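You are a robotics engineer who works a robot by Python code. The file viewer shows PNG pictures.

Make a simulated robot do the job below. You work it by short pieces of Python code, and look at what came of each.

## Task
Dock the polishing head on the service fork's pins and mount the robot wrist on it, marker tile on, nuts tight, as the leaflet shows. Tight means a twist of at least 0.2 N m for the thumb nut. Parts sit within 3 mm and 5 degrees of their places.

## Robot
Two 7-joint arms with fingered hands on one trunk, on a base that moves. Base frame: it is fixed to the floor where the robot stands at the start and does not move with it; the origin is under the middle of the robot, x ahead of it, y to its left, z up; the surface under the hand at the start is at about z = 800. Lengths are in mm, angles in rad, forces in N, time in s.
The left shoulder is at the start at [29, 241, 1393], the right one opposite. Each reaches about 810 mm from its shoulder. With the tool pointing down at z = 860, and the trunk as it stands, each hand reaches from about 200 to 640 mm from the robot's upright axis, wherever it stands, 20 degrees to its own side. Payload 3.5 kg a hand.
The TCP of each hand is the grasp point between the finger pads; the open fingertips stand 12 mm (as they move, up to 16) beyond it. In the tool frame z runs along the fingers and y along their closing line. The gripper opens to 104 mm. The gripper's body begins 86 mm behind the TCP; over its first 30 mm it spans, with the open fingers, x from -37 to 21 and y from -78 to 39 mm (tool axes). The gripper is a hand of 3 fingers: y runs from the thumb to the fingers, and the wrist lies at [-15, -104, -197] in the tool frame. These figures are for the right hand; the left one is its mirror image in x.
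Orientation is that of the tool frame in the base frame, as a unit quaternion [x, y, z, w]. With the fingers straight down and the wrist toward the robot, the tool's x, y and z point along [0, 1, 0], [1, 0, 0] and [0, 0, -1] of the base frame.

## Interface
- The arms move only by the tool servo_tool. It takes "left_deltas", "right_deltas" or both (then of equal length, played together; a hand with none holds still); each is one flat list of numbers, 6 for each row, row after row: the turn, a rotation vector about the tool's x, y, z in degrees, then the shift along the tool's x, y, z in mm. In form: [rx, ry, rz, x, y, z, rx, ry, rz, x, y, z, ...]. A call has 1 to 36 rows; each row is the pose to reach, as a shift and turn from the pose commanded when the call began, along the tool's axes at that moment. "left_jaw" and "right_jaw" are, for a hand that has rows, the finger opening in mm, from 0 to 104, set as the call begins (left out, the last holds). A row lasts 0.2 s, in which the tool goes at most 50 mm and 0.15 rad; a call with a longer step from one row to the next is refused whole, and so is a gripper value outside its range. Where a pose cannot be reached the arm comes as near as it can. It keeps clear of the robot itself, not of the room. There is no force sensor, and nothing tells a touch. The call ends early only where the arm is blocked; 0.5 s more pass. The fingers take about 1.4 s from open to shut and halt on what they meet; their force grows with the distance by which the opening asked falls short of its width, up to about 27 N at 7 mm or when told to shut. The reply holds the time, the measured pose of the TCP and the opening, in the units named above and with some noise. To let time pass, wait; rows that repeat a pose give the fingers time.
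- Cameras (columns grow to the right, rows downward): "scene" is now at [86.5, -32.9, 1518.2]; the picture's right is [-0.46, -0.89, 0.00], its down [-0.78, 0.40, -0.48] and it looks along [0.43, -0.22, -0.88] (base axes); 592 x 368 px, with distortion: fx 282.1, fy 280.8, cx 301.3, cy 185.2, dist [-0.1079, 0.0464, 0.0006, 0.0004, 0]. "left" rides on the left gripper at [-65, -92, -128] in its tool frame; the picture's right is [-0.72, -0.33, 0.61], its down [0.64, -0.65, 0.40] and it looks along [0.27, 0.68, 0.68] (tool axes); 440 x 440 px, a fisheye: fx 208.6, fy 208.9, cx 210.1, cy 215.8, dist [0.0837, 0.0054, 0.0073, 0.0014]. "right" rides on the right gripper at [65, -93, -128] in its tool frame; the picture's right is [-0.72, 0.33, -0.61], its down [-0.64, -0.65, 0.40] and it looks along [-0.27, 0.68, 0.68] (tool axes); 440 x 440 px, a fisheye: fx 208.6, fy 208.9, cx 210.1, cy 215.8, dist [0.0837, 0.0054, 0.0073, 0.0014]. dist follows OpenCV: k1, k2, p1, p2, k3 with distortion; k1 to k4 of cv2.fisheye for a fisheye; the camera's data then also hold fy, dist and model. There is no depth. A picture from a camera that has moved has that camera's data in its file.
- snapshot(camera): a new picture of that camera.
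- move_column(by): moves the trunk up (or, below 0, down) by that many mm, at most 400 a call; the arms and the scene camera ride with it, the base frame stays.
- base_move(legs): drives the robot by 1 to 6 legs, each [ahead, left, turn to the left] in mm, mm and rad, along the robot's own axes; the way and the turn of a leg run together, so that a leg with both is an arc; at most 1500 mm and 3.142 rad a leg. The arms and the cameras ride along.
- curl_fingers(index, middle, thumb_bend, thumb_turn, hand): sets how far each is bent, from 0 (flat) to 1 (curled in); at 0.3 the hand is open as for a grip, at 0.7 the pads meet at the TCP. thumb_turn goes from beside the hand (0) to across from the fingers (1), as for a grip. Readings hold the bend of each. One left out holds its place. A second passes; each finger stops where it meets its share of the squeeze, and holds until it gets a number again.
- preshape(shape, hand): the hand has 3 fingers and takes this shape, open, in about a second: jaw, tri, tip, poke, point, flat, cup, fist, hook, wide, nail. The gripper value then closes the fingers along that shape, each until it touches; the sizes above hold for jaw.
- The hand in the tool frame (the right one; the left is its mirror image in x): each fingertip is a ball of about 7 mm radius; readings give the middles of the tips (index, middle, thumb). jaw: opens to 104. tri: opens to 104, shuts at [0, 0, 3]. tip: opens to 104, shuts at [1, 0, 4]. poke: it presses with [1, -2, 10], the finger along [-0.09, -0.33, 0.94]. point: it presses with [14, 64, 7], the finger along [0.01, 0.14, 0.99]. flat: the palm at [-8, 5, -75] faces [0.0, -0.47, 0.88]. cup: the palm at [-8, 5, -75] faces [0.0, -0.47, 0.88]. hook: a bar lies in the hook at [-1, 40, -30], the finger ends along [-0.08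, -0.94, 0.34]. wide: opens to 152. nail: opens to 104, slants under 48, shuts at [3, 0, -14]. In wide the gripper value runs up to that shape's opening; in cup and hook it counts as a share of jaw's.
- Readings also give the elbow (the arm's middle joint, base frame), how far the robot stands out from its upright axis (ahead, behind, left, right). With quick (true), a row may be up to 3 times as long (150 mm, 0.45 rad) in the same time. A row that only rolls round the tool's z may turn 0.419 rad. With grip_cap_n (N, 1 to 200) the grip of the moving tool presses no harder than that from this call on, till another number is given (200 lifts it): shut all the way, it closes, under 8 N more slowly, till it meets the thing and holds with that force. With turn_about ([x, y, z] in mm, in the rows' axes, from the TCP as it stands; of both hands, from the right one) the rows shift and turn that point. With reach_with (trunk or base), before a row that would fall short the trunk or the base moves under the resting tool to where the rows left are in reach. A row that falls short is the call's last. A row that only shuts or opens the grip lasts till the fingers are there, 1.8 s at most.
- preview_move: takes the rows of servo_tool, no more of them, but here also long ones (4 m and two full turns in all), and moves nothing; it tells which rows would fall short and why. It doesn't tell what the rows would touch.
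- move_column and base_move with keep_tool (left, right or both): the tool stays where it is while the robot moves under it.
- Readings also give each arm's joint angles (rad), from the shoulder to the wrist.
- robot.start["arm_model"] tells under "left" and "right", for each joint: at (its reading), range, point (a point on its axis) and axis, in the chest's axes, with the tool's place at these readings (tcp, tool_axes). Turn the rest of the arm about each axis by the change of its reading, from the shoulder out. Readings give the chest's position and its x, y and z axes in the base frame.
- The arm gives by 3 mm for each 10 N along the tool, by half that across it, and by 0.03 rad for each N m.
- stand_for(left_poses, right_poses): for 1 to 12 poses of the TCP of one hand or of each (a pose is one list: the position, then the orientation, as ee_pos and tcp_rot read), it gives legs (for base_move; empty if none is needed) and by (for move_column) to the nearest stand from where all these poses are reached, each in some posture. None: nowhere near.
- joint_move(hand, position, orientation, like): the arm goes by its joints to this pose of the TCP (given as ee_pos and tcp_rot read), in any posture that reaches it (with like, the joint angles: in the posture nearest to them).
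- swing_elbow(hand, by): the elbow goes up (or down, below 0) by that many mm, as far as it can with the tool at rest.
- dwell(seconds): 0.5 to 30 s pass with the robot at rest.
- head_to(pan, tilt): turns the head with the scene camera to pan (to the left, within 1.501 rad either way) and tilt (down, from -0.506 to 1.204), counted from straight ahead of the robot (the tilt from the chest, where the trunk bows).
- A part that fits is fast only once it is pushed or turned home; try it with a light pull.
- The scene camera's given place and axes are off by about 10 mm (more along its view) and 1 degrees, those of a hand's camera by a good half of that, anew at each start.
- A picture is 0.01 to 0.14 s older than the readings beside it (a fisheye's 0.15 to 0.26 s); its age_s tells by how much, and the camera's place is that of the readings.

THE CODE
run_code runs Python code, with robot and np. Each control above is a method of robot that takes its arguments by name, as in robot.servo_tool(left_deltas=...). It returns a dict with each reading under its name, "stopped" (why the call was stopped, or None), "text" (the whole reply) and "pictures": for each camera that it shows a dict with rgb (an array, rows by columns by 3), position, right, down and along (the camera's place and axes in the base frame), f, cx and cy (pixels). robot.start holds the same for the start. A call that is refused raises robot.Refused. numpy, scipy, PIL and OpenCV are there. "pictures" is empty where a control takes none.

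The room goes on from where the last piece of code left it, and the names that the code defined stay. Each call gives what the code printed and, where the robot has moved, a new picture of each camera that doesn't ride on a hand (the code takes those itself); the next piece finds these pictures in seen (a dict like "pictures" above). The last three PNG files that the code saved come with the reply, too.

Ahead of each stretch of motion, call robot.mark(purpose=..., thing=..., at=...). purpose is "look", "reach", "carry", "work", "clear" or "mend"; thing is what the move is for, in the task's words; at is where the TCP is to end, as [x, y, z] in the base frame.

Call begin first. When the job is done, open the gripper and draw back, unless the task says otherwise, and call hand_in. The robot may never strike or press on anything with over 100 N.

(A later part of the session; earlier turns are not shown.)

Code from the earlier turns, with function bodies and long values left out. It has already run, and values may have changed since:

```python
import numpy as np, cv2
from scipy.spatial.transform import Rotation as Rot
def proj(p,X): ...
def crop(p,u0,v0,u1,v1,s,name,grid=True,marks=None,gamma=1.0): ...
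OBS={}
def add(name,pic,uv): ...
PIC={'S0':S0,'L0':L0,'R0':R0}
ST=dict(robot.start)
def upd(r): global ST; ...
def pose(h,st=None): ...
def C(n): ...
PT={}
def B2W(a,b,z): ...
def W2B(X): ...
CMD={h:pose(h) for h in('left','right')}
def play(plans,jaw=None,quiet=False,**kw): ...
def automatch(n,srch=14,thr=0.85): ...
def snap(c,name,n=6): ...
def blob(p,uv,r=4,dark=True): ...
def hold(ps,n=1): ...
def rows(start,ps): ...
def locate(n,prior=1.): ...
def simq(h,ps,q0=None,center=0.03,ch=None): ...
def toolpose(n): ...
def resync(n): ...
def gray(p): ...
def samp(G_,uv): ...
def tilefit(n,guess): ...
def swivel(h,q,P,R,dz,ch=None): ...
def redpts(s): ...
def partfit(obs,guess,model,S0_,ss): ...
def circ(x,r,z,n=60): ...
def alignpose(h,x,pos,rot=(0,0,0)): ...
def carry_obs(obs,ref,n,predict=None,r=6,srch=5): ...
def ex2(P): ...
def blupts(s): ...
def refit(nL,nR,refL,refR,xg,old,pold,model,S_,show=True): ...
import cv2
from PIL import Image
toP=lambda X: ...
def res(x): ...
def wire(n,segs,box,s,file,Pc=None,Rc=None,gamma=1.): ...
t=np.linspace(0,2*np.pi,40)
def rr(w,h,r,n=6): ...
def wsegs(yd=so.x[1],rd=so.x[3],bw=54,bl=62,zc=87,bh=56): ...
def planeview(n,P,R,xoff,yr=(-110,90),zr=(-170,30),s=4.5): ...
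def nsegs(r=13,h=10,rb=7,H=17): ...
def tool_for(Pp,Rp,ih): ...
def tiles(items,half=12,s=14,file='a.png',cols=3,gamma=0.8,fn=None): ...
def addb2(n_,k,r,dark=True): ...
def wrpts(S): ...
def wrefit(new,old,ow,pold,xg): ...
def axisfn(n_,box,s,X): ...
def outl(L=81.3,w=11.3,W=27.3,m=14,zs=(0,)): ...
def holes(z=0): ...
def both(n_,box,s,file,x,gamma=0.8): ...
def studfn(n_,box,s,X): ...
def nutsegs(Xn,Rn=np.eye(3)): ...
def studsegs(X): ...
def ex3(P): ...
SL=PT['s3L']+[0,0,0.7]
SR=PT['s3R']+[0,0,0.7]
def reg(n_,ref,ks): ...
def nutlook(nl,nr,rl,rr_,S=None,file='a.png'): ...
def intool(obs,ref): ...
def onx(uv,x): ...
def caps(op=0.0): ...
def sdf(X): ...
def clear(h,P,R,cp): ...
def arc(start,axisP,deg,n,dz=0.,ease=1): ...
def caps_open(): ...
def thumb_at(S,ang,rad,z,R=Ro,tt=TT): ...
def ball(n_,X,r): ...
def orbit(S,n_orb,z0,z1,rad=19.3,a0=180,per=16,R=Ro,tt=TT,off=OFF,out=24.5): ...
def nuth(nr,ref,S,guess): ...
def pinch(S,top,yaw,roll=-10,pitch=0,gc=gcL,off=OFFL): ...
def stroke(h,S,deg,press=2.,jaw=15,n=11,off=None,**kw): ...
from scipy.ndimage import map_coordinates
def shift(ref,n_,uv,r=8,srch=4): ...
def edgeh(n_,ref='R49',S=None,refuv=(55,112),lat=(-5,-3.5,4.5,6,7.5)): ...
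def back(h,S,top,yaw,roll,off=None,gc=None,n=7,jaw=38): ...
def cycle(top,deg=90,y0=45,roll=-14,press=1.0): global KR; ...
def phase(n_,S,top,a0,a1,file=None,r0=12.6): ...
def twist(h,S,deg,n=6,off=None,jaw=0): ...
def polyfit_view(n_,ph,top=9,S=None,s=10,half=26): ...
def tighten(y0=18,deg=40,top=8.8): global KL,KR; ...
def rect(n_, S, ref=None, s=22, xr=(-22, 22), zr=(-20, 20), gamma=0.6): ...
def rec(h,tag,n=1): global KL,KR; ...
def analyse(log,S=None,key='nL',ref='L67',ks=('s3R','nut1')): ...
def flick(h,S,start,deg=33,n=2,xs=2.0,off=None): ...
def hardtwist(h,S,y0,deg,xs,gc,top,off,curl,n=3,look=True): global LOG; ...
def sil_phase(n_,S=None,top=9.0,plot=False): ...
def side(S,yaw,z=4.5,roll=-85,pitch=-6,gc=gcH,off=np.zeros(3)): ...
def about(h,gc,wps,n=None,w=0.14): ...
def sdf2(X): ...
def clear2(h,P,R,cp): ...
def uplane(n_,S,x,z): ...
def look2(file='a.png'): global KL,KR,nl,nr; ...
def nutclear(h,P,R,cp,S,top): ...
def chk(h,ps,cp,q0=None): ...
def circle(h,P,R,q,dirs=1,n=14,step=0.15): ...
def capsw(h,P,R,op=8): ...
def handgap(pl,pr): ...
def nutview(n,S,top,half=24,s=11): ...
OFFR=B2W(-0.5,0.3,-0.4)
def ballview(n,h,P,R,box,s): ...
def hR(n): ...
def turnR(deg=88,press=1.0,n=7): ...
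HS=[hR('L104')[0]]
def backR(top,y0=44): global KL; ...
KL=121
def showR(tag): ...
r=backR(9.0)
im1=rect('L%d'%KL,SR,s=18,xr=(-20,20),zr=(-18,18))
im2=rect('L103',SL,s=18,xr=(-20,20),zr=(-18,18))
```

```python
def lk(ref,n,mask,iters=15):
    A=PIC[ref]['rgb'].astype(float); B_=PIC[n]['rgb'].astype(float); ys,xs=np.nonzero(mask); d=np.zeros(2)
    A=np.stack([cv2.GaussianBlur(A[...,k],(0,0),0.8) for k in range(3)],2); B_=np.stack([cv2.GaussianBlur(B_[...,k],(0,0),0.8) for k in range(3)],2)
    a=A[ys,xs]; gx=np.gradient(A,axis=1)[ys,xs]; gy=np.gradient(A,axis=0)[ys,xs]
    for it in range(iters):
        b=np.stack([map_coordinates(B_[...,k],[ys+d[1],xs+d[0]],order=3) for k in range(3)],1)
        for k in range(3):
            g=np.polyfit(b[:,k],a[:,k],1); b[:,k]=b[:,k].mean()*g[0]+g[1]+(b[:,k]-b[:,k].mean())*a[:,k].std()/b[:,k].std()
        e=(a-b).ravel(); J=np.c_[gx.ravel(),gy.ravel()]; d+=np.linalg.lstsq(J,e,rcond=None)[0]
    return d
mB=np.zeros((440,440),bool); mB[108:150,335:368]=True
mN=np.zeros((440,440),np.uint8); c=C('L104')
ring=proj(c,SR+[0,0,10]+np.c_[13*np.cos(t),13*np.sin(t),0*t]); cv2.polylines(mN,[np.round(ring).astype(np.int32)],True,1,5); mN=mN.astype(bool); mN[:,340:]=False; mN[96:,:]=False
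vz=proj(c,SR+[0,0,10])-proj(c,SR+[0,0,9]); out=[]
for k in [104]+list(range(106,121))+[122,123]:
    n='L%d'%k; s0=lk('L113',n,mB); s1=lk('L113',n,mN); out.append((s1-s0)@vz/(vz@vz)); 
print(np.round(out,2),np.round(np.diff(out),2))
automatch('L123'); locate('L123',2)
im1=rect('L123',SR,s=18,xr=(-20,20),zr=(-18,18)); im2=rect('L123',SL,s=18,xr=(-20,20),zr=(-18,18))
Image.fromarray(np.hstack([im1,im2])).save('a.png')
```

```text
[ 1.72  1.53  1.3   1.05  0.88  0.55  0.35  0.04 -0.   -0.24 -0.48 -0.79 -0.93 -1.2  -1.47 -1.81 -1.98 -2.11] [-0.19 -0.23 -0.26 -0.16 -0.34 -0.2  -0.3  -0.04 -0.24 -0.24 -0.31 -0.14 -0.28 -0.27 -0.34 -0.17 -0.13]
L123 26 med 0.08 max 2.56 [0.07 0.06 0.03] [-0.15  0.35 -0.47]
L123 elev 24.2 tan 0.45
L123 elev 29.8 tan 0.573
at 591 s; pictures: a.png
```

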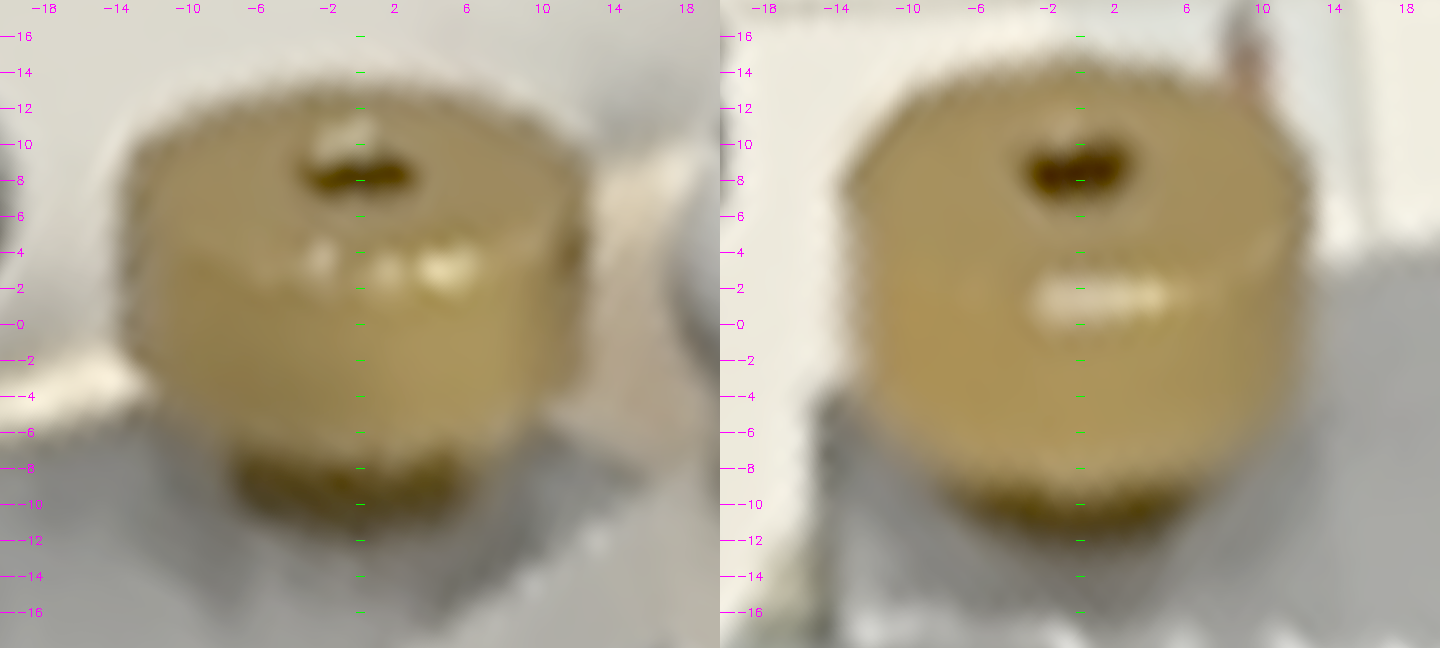

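```python
Image.fromarray(np.hstack([crop(PIC[n],235,158,272,195,12,None,gamma=0.7) for n in('L104','L110','L117','L123')])).save('b.png')
r=turnR(44,1.0,4); showR('half')
snap('right','R98',4); KR=98; snap('left','L124',4); KL=124
Image.fromarray(np.hstack([crop(PIC['R98'],160,190,260,300,7,None,gamma=0.7),crop(PIC['L124'],280,35,380,145,7,None,gamma=0.7)])).save('a.png')
```

```text
turn err [-2.   2.   0.3] [ 0.3 -0.   0.2] [[5.8, 15.5, 3.1], [-10.5, 17.2, 3.3], [-1.2, -17.7, 2.3]] elbow [ 267. -489. 1300.] [ 0.77  0.71 -1.39  1.94  0.28 -1.06  1.49] 593.8
half err [-2.   2.   0.3] [ 0.3 -0.   0.2] [[5.8, 15.5, 3.1], [-10.5, 17.2, 3.3], [-1.2, -17.7, 2.3]] [0.64, 0.62, 0.62, 1.0] 593.8
at 594 s; pictures: scene, b.png, a.png
```

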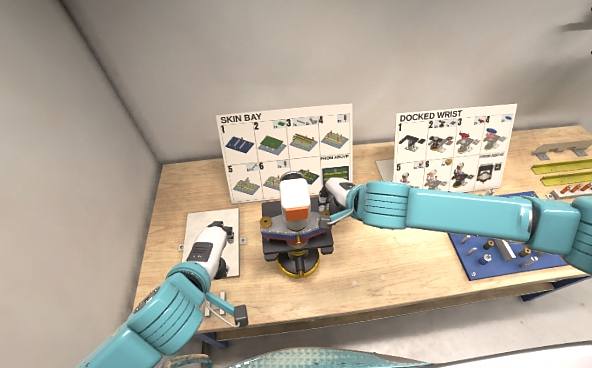

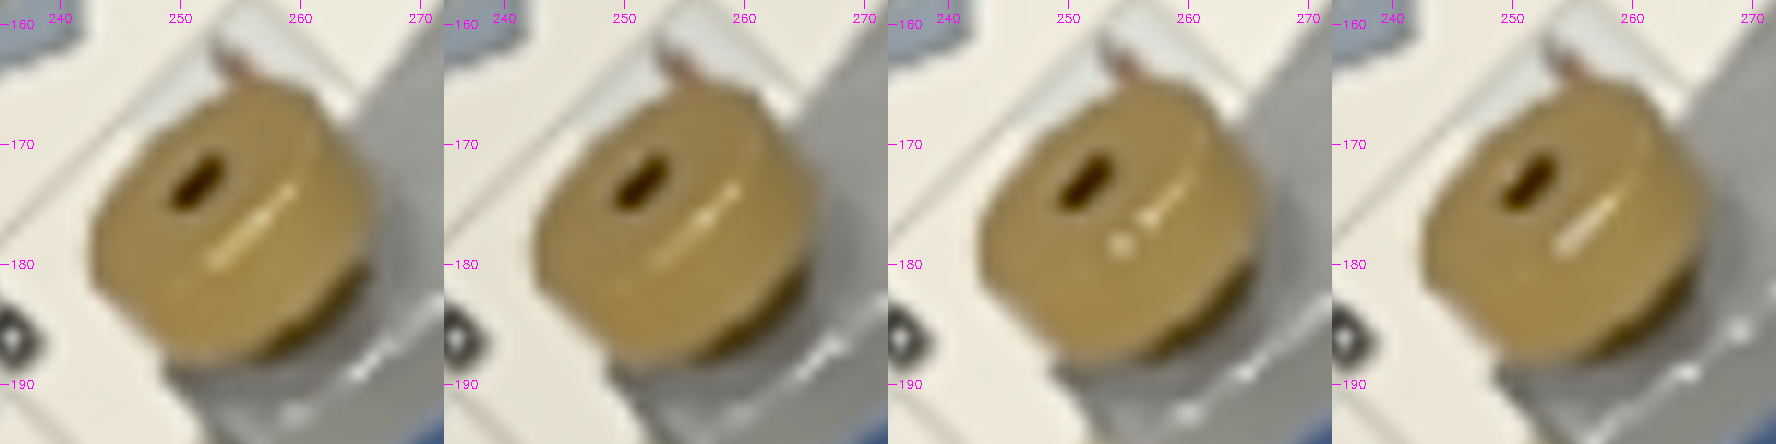

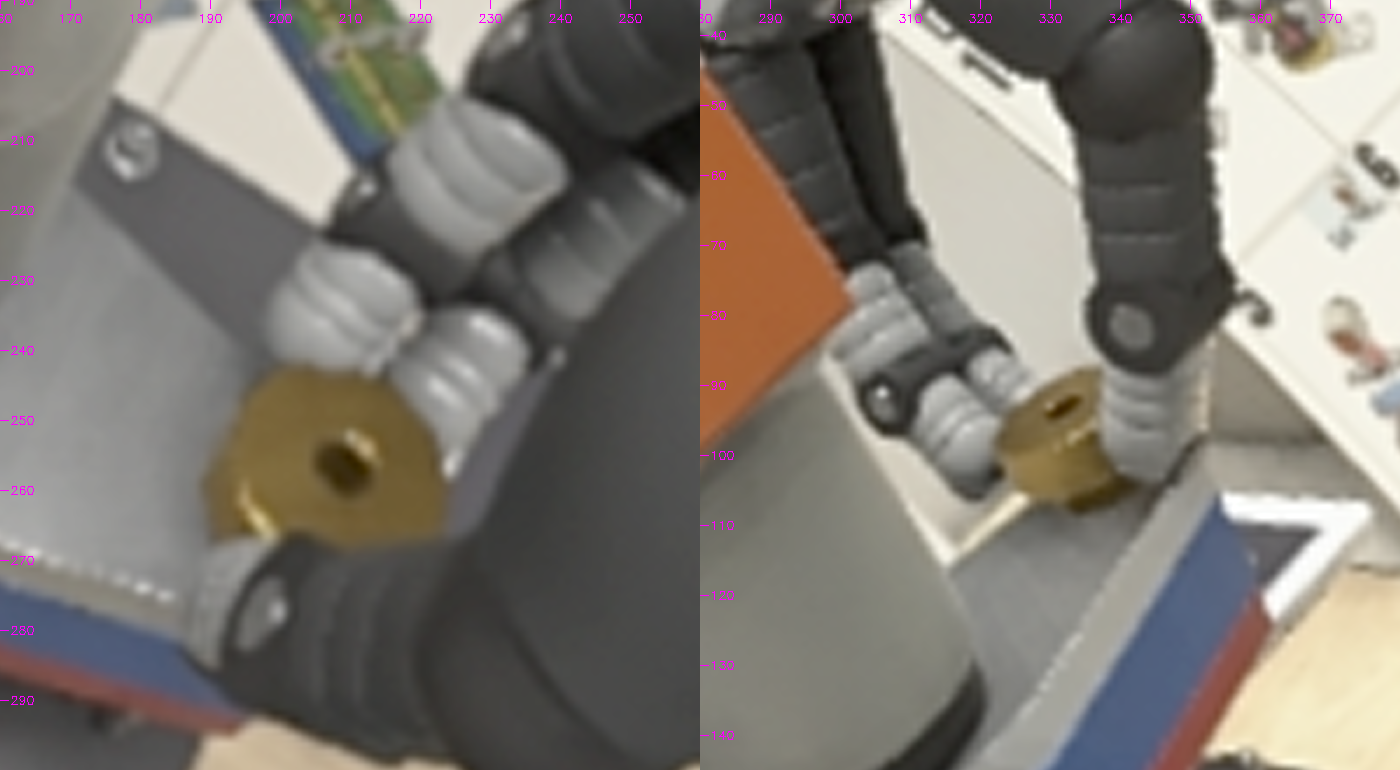

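```python
r=play({'right':hold(arc(CMD['right'],SR+OFFR,-22,3,dz=-0.05))},quick=True,quiet=True); showR('3/4')
snap('right','R99',4); KR=99; snap('left','L125',4); KL=125
Image.fromarray(np.hstack([crop(PIC[n],175,220,240,295,8,None,gamma=0.7) for n in('R96','R98','R99')])).save('a.png')
```

```text
3/4 err [0.3 1.6 0.5] [0.2 0.2 0.1] [[5.8, 15.5, 3.1], [-10.5, 17.2, 3.3], [0.8, -17.6, 2.7]] [0.64, 0.63, 0.62, 1.0] 594.8
at 595 s; pictures: scene, a.png
```

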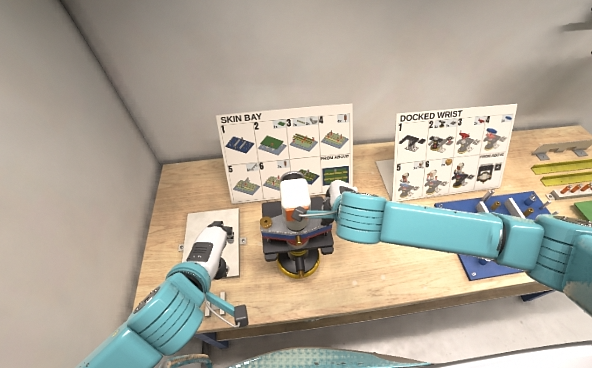

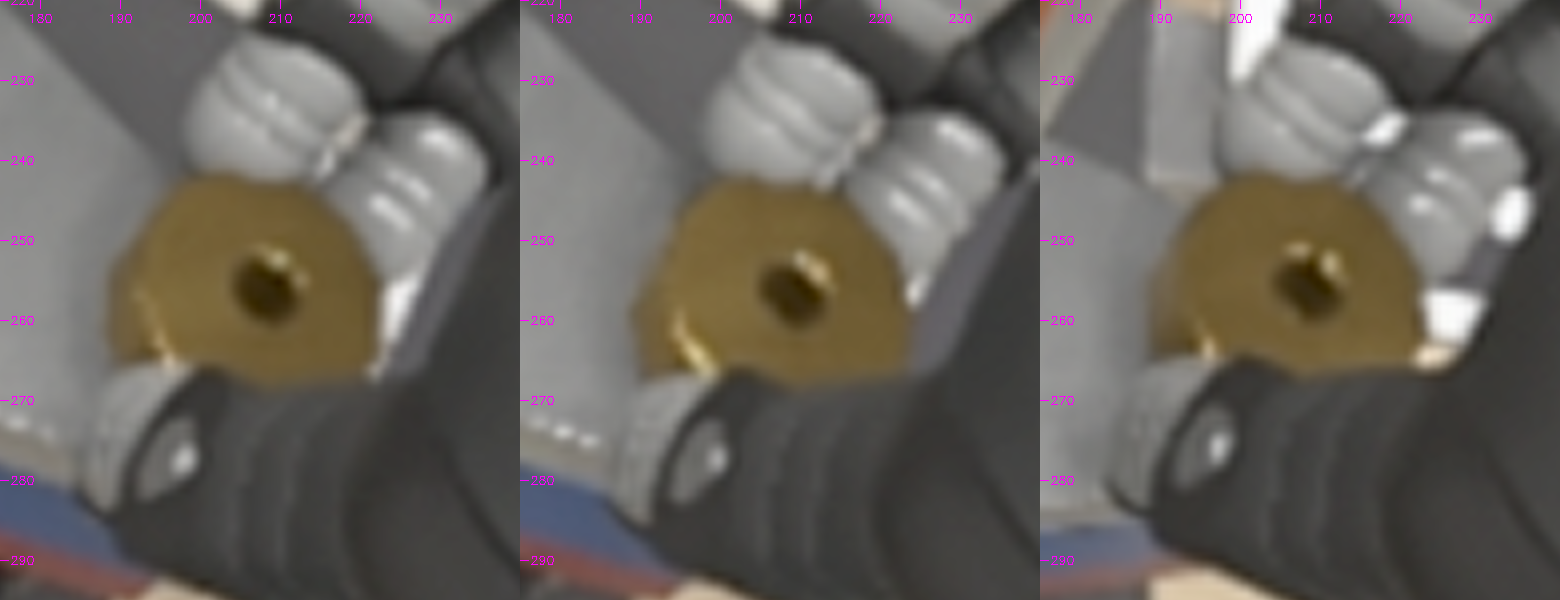

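```python
r=play({'right':arc(CMD['right'],SR+OFFR,-22,3,dz=-0.05)},quick=True,quiet=True); showR('end')
def hfine(n): s0=lk('L113',n,mB); s1=lk('L113',n,mN); return round((s1-s0)@vz/(vz@vz),2)
if ST['right_fingertips'][2][0]>-2:
    r=backR(8.8); print(hfine('L%d'%KL))
```

```text
end err [-0.2  3.2  0.3] [ 0.2 -0.2 -0. ] [[5.9, 15.3, 3.4], [-10.3, 16.8, 2.6], [-0.4, -18.1, 3.4]] [0.64, 0.63, 0.62, 1.0] 595.8
126 height 8.0 [7.9 8.  8.  8.  8.  7.9 8. ] [0. 0.]
-2.13
at 599 s; pictures: scene
```

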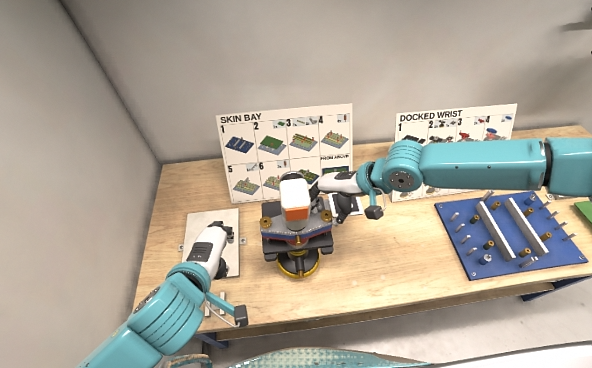

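```python
import linecache
gcS=np.array([3,-0.5,3.0])
def sideR(yaw,z=3.0,roll=85,pitch=-6,gc=gcS,off=OFFR): return side(SR,yaw,z,roll,pitch,gc,off)
P0,R0c=CMD['right']
m1=sideR(14,z=7,roll=26,pitch=-1); tg=sideR(0,z=3.2)
ps1=about('right',gcS,[m1],w=0.14)
sv=CMD['right']; CMD['right']=m1; ps2=about('right',gcS,[sideR(5,z=6,roll=55,pitch=-3),tg],w=0.14); CMD['right']=sv
for ps,op in((ps1,6),(ps2,21)):
    print(len(ps),[clear2('right',*p,caps(op))[0] for p in ps],[round(clear('right',*p,caps(op))[0]) for p in ps],[nutclear('right',*p,caps(op),SR,8.8) for p in ps])
print('start of 2, still narrow',[clear2('right',*p,caps(6))[0] for p in ps2[:4]])
o=simq('right',ps1+ps2,center=0); print(o.round(2))
cm_=np.vstack([caps(0)[caps(0)[:,4]!=1],caps(21)[caps(21)[:,4]==1]])
ps3=arc(tg,SR,-26,4); print([clear2('right',*p,cm_) for p in ps3],[clear('right',*p,cm_) for p in ps3],simq('right',ps3,q0=o[-1,:7],center=0)[-1].round(2))
print(robot.preview_move(right_deltas=rows(CMD['right'],ps1+ps2+ps3))['text'])
```

```text
6 [np.float64(4.4), np.float64(5.0), np.float64(5.6), np.float64(5.9), np.float64(6.0), np.float64(6.0)] [8, 14, 20, 24, 27, 28] [4, 3, 2, 2, 1, 1]
10 [np.float64(15.8), np.float64(16.3), np.float64(16.0), np.float64(15.3), np.float64(14.7), np.float64(14.2), np.float64(13.6), np.float64(13.1), np.float64(12.6), np.float64(12.4)] [32, 33, 34, 36, 37, 38, 39, 40, 41, 41] [16, 16, 16, 16, 16, 16, 16, 16, 16, 16]
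start of 2, still narrow [np.float64(5.5), np.float64(4.2), np.float64(2.9), np.float64(1.7)]
[[   1.15    0.75   -1.76    1.7     1.16   -0.46    0.43    0.    308.49 -500.7  1370.75]
 [   1.1     0.78   -1.71    1.73    1.04   -0.46    0.61    0.    299.3  -506.45 1362.86]
 [   1.03    0.8    -1.64    1.75    0.9    -0.49    0.8     0.    288.09 -511.77 1352.47]
 [   0.95    0.82   -1.56    1.78    0.78   -0.52    0.97    0.01  276.27 -515.79 1341.24]
 [   0.87    0.83   -1.48    1.81    0.68   -0.56    1.12    0.    265.55 -518.18 1330.97]
 [   0.85    0.83   -1.46    1.82    0.64   -0.57    1.17    0.    261.86 -518.74 1327.42]
 [   0.84    0.84   -1.45    1.81    0.66   -0.53    1.18    0.    258.69 -520.78 1326.67]
 [   0.81    0.86   -1.45    1.77    0.72   -0.4     1.19    0.01  251.39 -525.05 1324.69]
 [   0.79    0.87   -1.46    1.72    0.8    -0.26    1.19    0.    246.13 -527.89 1323.26]
 [   0.8     0.88   -1.52    1.67    0.91   -0.1     1.18    0.    245.82 -528.95 1324.45]
 [   0.86    0.87   -1.67    1.61    1.01    0.09    1.21    0.    253.56 -527.18 1330.11]
 [   0.91    0.84   -1.81    1.54    1.04    0.28    1.31    0.    262.61 -521.33 1331.98]
 [   0.9     0.81   -1.87    1.45    1.03    0.45    1.42    0.    265.83 -513.33 1324.65]
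 [   0.87    0.76   -1.89    1.36    1.02    0.61    1.52    0.02  266.15 -503.38 1312.64]
 [   0.82    0.72   -1.89    1.27    1.02    0.74    1.61    0.01  265.02 -492.37 1299.5 ]
 [   0.81    0.7    -1.89    1.24    1.02    0.78    1.64    0.    264.34 -488.06 1294.58]]
[(np.float64(4.1), 'thumb'), (np.float64(3.7), 'thumb'), (np.float64(3.2), 'thumb'), (np.float64(3.1), 'thumb')] [(np.float64(33.90658028154783), 'thumb'), (np.float64(30.810320186170884), 'thumb'), (np.float64(27.681777897770914), 'thumb'), (np.float64(26.20481520173481), 'thumb')] [   0.44    0.72   -1.49    1.52    1.61    0.76    0.86    0.01  197.06 -491.95 1251.98]
every row is in reach
right fingertips at the last pose, as now bent (base frame): [[470.0, -278.0, 1056.0], [468.0, -278.0, 1040.0], [426.0, -247.0, 1056.0]]
at 599 s; pictures: scene
```

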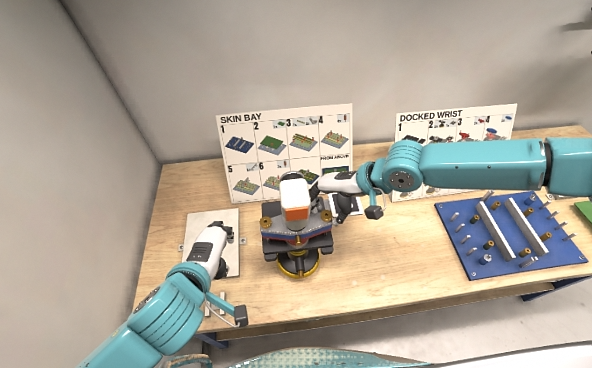

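```python
robot.mark(purpose='work',thing='thumb nut',at=[float(x) for x in tg[0]])
m1=sideR(14,z=7,roll=24,pitch=-1,gc=np.array([0,-1.5,3.5]))
ps1=about('right',gcS,[m1],w=0.14)
r=play({'right':ps1},quiet=True)
if not r['stopped']:
    ps2=about('right',gcS,[sideR(6,z=6.5,roll=52,pitch=-3),tg],w=0.13)
    r=play({'right':hold(ps2,1)},{'right':68},grip_cap_n=200)
LOG=[]; rec('right','open',6); KL+=1; snap('left','L%d'%KL,6)
nm=LOG[0][1]; print(nm,automatch(nm,srch=8),ST['right_fingertips'],W2B(np.array(ST['right_elbow'])))
crop(PIC[nm],0,0,440,440,2,'a.png',gamma=0.8,marks=[proj(C(nm),SR+[0,0,8.8])]); crop(PIC['L%d'%KL],280,35,400,145,7,'b.png',gamma=0.7)
```

```text
right t 602.9 P [ 446.8 -266.1 1053.2] bench [ 487.18 -181.92 1053.2 ] err [-0.44 -0.06  0.39] rot err [0.09 0.11 0.02] w 65.0 q [ 0.8   0.7  -1.88  1.25  1.01  0.78  1.64] chest [  59.3  -85.9 1474.8] stopped None
R100 11 [[5.7, 40.1, 3.7], [-12.0, 41.6, 3.8], [0.2, -42.1, 3.0]] [ 265.16 -485.92 1292.9 ]
at 603 s; pictures: scene, a.png, b.png
```

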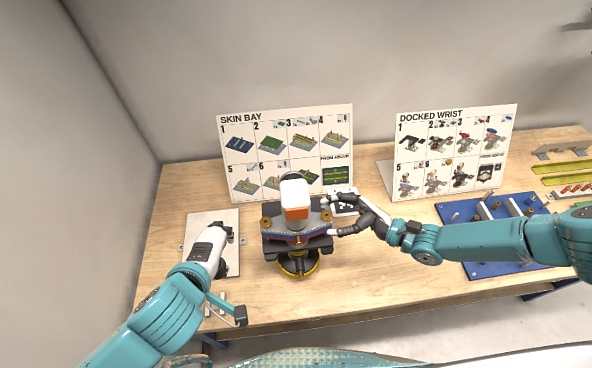

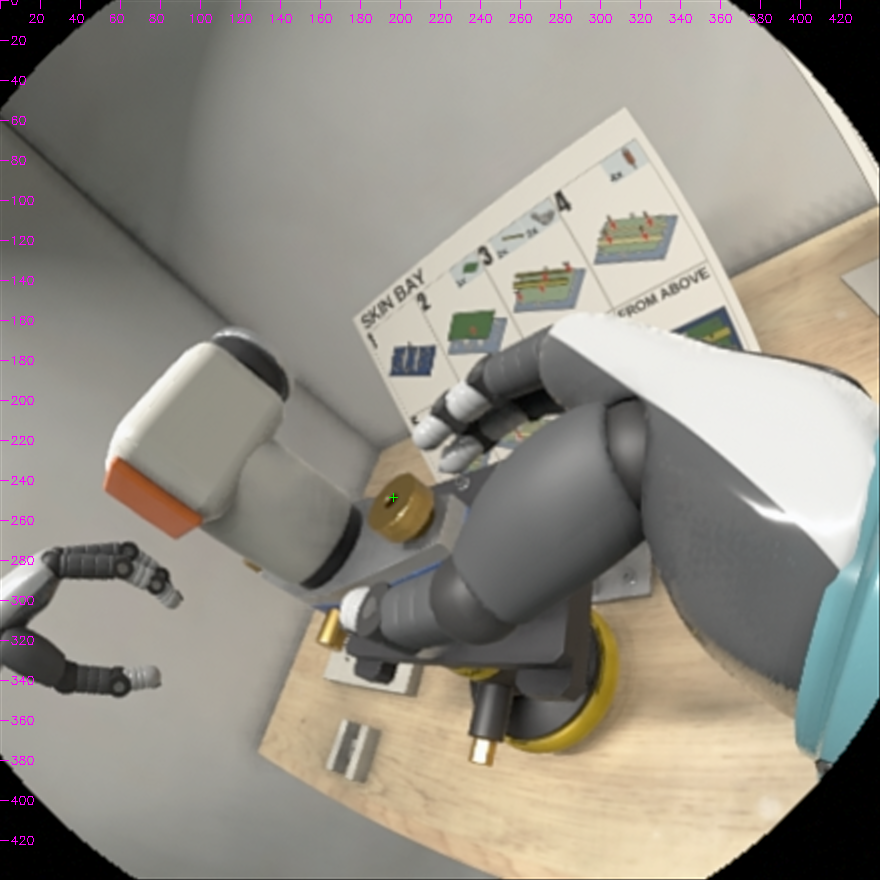

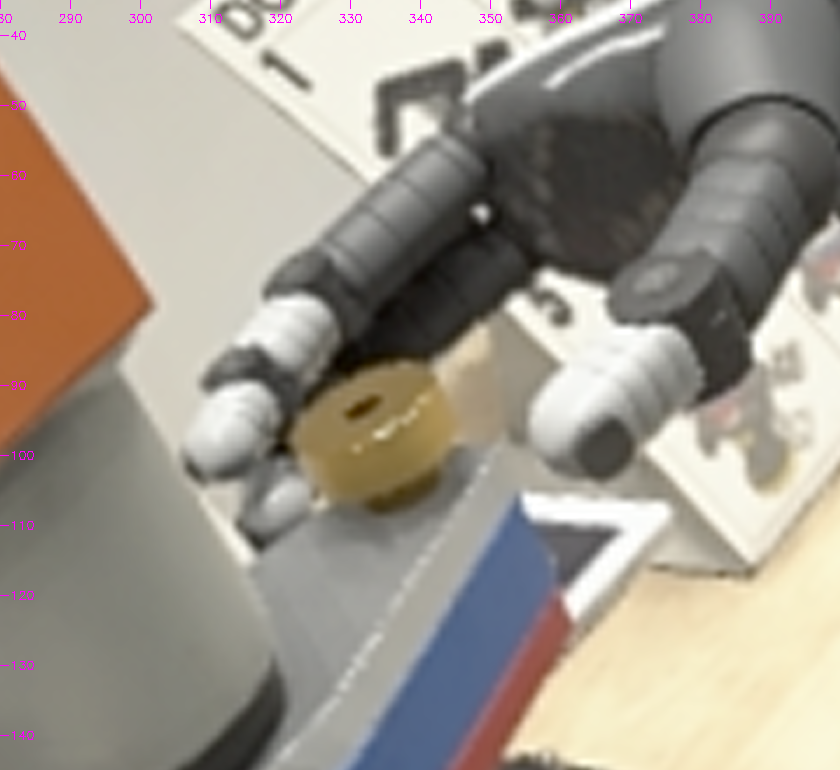

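```python
nm=LOG[0][1]
# the right nut's bore as a map point, from the well located views
PT['nR']=SR+B2W(0.3,-0.2,8.8); OBS['nR']=[]
ln='L%d'%KL; automatch(ln); locate(ln,2); locate(nm,3)
ul=blob(PIC[ln],tuple(proj(C(ln),PT['nR'])),4); ul=blob(PIC[ln],ul,3.5); ur=blob(PIC[nm],(195.5,250.5),4.5); ur=blob(PIC[nm],ur,4.5)
print(ul,proj(C(ln),PT['nR']),ur,proj(C(nm),PT['nR']))
add('nR','L123',blob(PIC['L123'],ul,3.5)); add('nR',ln,ul); add('nR',nm,ur); locate(nm,3)
P,R=toolpose(nm); print('nut mid in tool',R.T@(PT['nR']-[0,0,5]-P),'shift',W2B(P-CMD['right'][0]),np.degrees(Rot.from_matrix(R@CMD['right'][1].T).as_rotvec()))
for f_ in [(6,20,4),(0,-21,3)]: print('closed',W2B(P+R@np.array(f_)-SR))
print(sil_phase(nm,SR,8.8))
Image.fromarray(np.hstack([ballview(ln,'right',P,R,(295,60,385,130),9),ballview(nm,'right',P,R,(160,200,250,326),5)])).save('a.png')
```

```text
L127 19 med 0.08 max 2.59 [0.06 0.06 0.01] [-0.49  0.33 -0.28]
R100 11 med 0.10 max 0.27 [-1.05 -0.1   0.28] [ 0.18 -0.45  1.8 ]
(np.float64(331.8212039532794), np.float64(93.25876010781671)) [331.47  92.74] (np.float64(195.71474669248144), np.float64(250.32365279122297)) [195.74 248.5 ]
R100 12 med 0.10 max 0.28 [-0.96  0.07  0.4 ] [ 1.34 -1.52  2.82]
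nut mid in tool [ 3.79 -0.55  3.24] shift [ 0.79 -0.86  0.29] [-0.83  0.12  0.34]
closed [20.95  0.87  3.77]
closed [-20.43  -0.92   2.2 ]
(np.float64(6.7), np.float64(0.0195), np.float64(0.203), 175)
at 603 s; pictures: a.png
```

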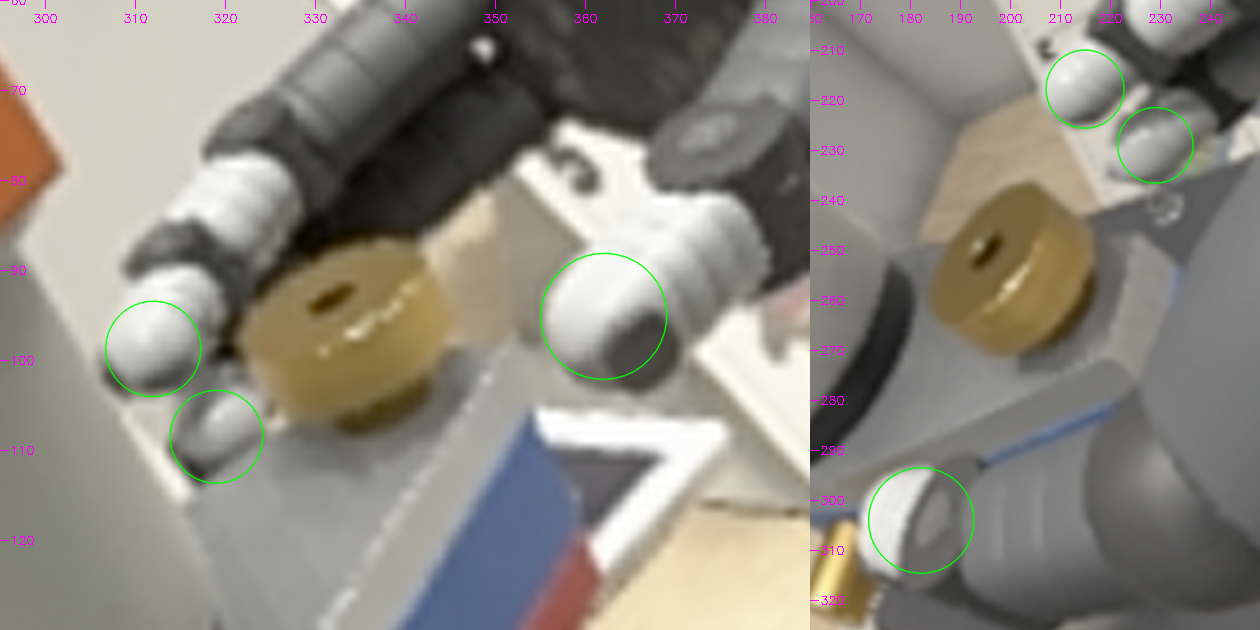

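```python
P,R=CMD['right']; AXR=P+R@np.array([3.5,-0.5,3.2])
r=upd(robot.curl_fingers(hand='right',index=0.76,thumb_bend=0.76)); rec('right','shut'); showR('shut')
st=(P-R[:,1]*4.0+R[:,2]*0.8,R); ps=arc(st,AXR,-24,3,ease=0.5); ps=[st]+[(P_+R_[:,2]*3.0*(i+1)/3,R_) for i,(P_,R_) in enumerate(ps)]
play({'right':hold(ps,1)},quiet=True,quick=True); rec('right','twist',3); showR('twist')
KL+=1; snap('left','L%d'%KL,3)
analyse(LOG,S=SR,key='nR',ref='R100',ks=())
for l in LOG: print((l[2][1].T@(l[3][0]-l[2][0])).round(1),sil_phase(l[1],SR,8.8))
a=np.hstack([crop(PIC[l[1]],165,215,240,300,6,None,gamma=0.7) for l in LOG])
Image.fromarray(a).save('a.png'); crop(PIC['L%d'%KL],295,55,385,130,9,'b.png',gamma=0.7)
```

```text
shut err [-3.9 -0.7  0.9] [0.  0.2 0.1] [[8.1, 20.0, 3.0], [-12.0, 41.6, 3.8], [2.4, -13.4, 4.2]] [0.6, 0.44, 0.68, 1.0] 604.1
twist err [ -0.4 -10.2   2.3] [ 1.1 -0.6 -1. ] [[8.3, 13.9, -0.2], [-12.0, 41.6, 3.8], [-2.4, 1.1, 1.6]] [0.69, 0.44, 0.76, 1.0] 605.6
open   R100 shift [ 0.3  0.7 -1. ] rot cam [-0.89  0.12  0.36] read z 0.02 tips x [5.7, -12.0, 0.2] y [40.1, 41.6, -42.1] ang [   1.   -2. -179.] 0.99
shut   R101 shift [-0.4 -1.6 -0.6] rot cam [-0.12  0.29  0.23] read z 0.08 tips x [8.1, -12.0, 2.4] y [20.0, 41.6, -13.4] ang [  1.  -1. 177.] 1.0
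twist  R102 shift [ -1.5   5.3 -12.2] rot cam [ 0.99 -0.83 -0.82] read z -1.02 tips x [8.3, -12.0, -2.4] y [13.9, 41.6, 1.1] ang [ -61.  -37. -105.] 1.0
[ 0.3 -0.5 -0.2] (np.float64(6.7), np.float64(0.0194), np.float64(0.202), 175)
[ 0.4 -4.  -0.7] (np.float64(9.2), np.float64(0.0194), np.float64(0.226), 125)
[ 1.9  3.5 -9.6] (np.float64(21.0), np.float64(0.0098), np.float64(0.205), 128)
at 606 s; pictures: scene, a.png, b.png
```

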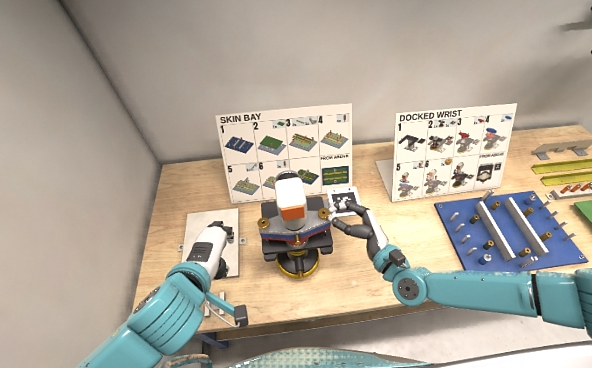

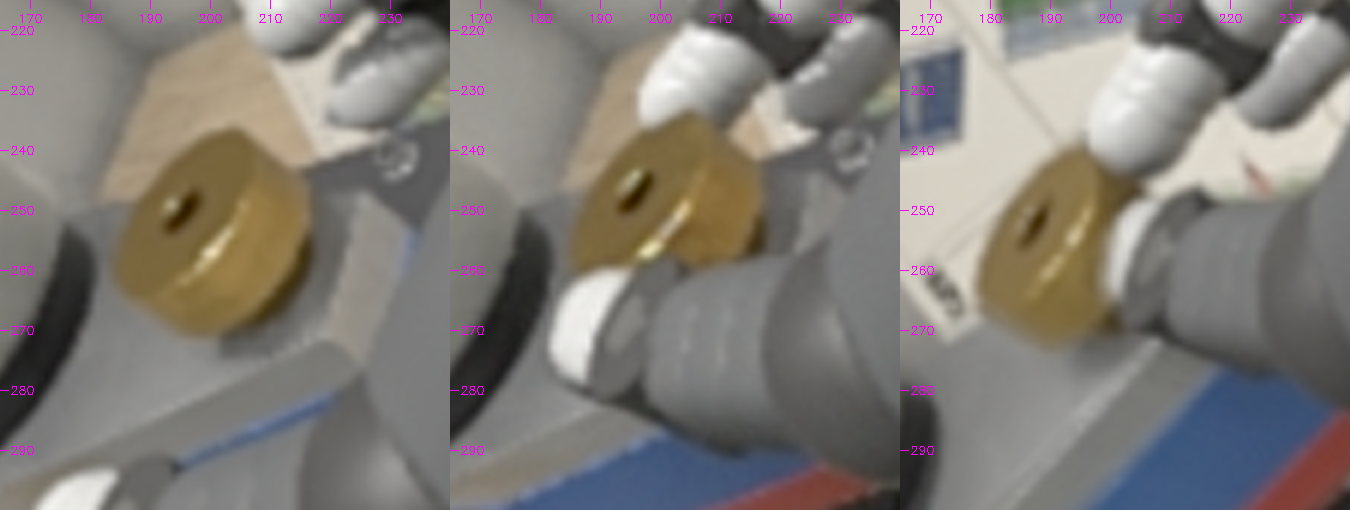

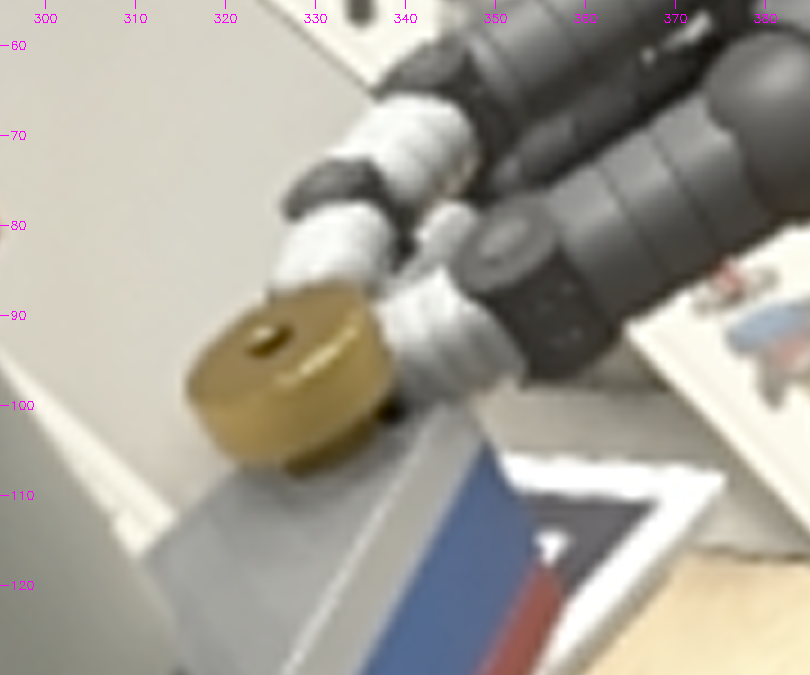

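```python
P,R=CMD['right']
robot.mark(purpose='mend',thing='thumb nut',at=[float(x) for x in P-R[:,2]*24+R[:,1]*4])
ps=[(P-R[:,2]*24*u+R[:,1]*4*u,R) for u in(0.15,0.35,0.5,0.62,0.74,0.86,1.0,1.0)]
r=play({'right':ps}); 
rec('right','off',6); KL+=1; snap('left','L%d'%KL,6); ln='L%d'%KL
print(ln,lk('L127',ln,mB),hfine(ln))
Image.fromarray(np.hstack([crop(PIC[n],200,20,420,290,3.6,None,gamma=0.7) for n in('L127',ln)])).save('a.png')
d=np.abs(PIC[ln]['rgb'].astype(int)-PIC['L127']['rgb'].astype(int)).clip(0,63).astype(np.uint8)*4
crop(dict(rgb=d),200,20,420,290,3.6,'b.png')
```

```text
right t 608.5 P [ 439.8 -274.1 1054.8] bench [ 481.72 -191.05 1054.8 ] err [5.12 8.18 0.24] rot err [ 1.41 -0.5  -1.22] w 0.9 q [ 0.42  0.75 -1.48  1.52  1.53  0.77  0.95] chest [  62.3  -82.9 1474. ] stopped None
L129 [ 1.82 -0.94] -0.12
at 610 s; pictures: scene, a.png, b.png
```

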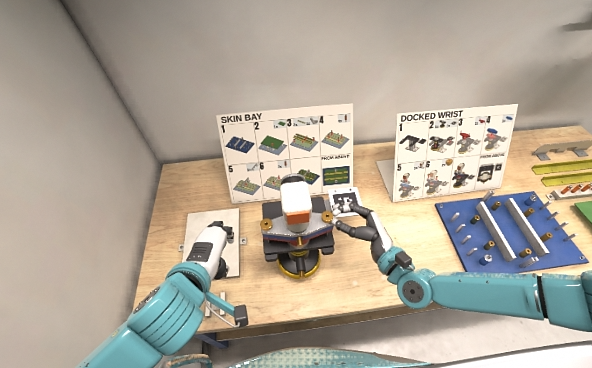

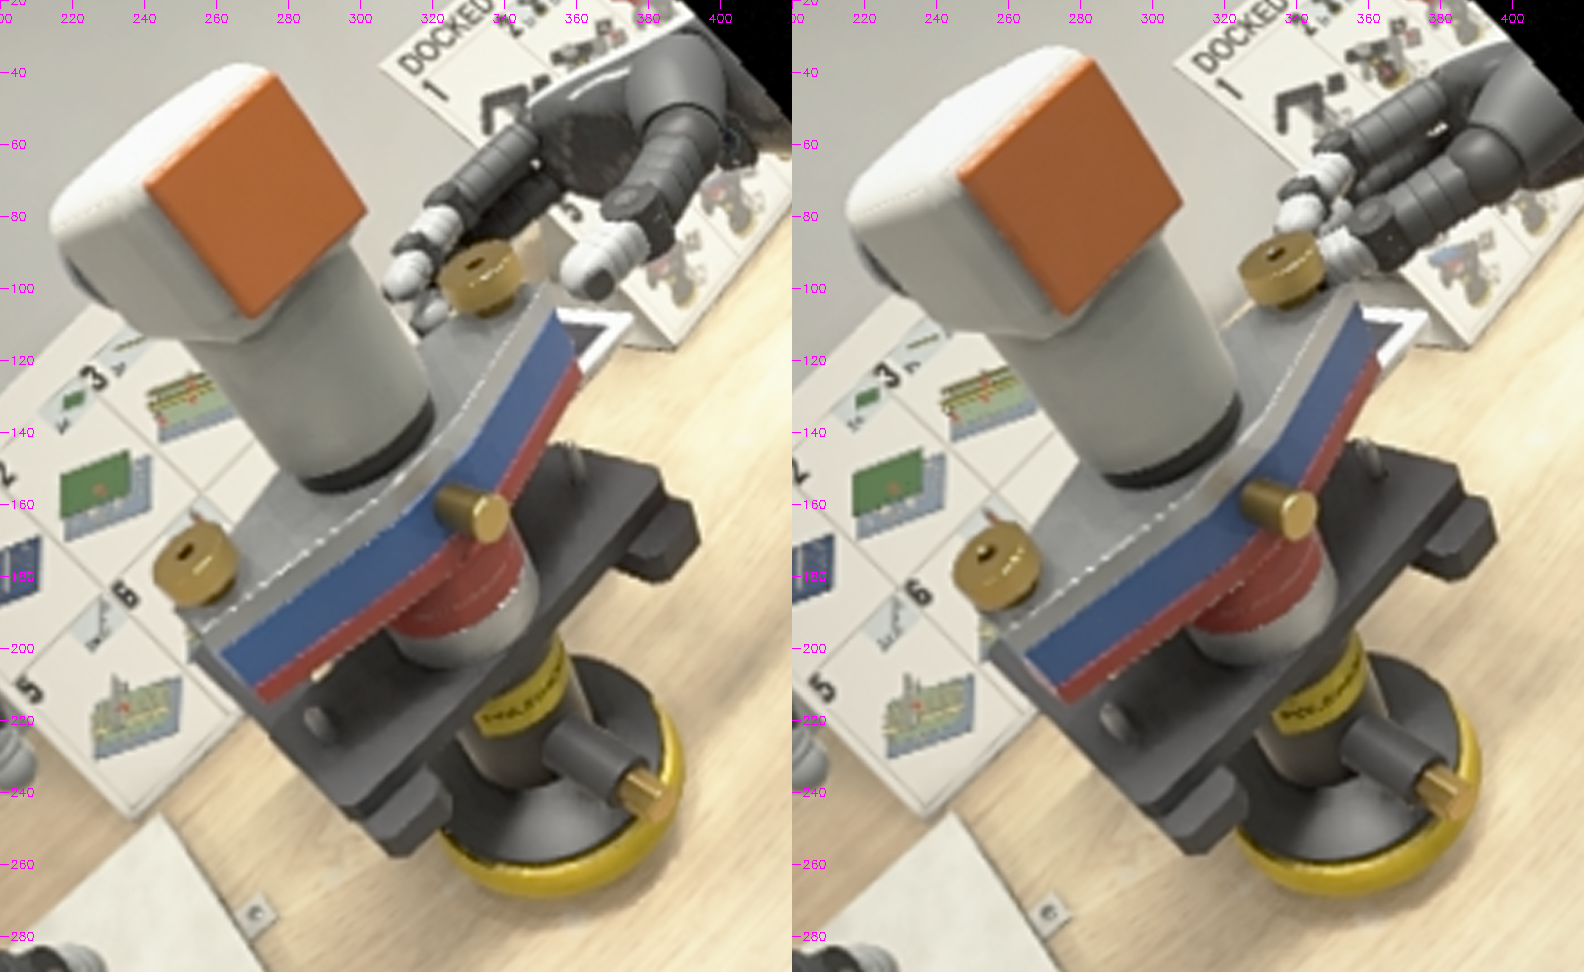

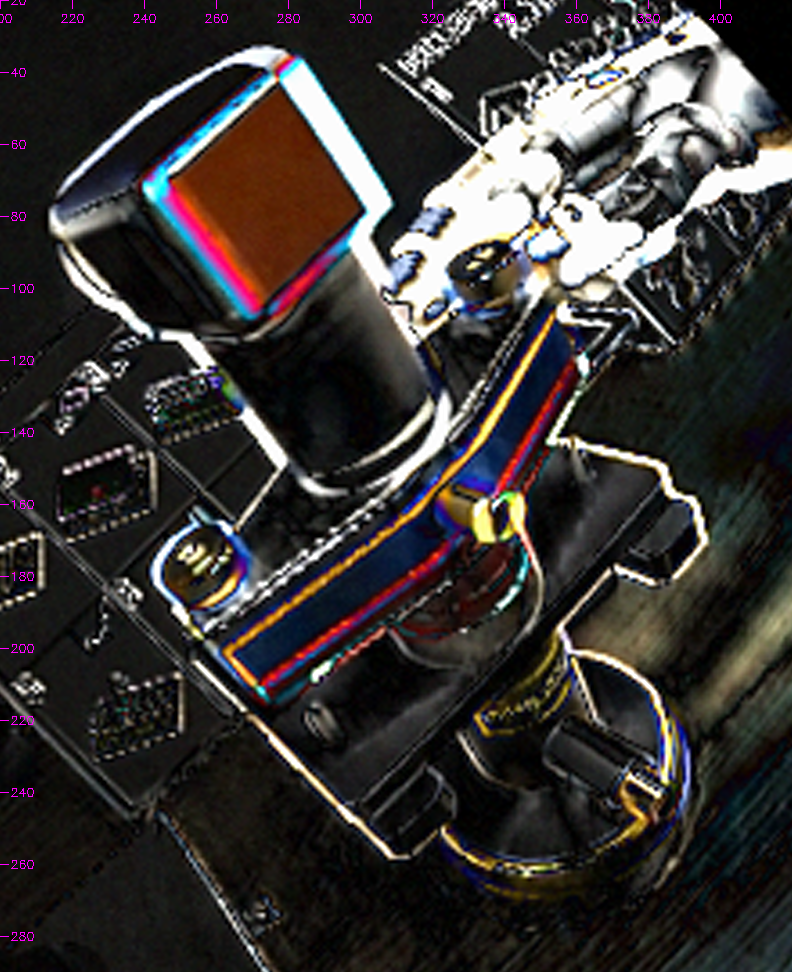

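```python
showR('now'); nm=LOG[-1][1]
snap('scene','S27',6)
crop(PIC[nm],150,200,270,310,8,'a.png',gamma=0.6); crop(PIC[ln],310,60,380,125,13,'b.png',gamma=0.6); crop(PIC['S27'],300,185,400,255,12,'c.png',gamma=0.7)
P,R=pose('right')
for f_ in ST['right_fingertips']: print(W2B(P+R@np.array(f_)-SR).round(1))
```

```text
now err [3.6 9.  0.2] [ 1.4 -0.5 -1.2] [[6.9, 10.1, -1.2], [-12.0, 41.6, 3.8], [-3.6, -1.9, 0.7]] [0.71, 0.44, 0.77, 1.0] 608.5
[  3.3 -17.5   7.8]
[ 31.3 -26.4 -14.7]
[ -8.  -10.8  -1.4]
at 610 s; pictures: a.png, b.png, c.png
```

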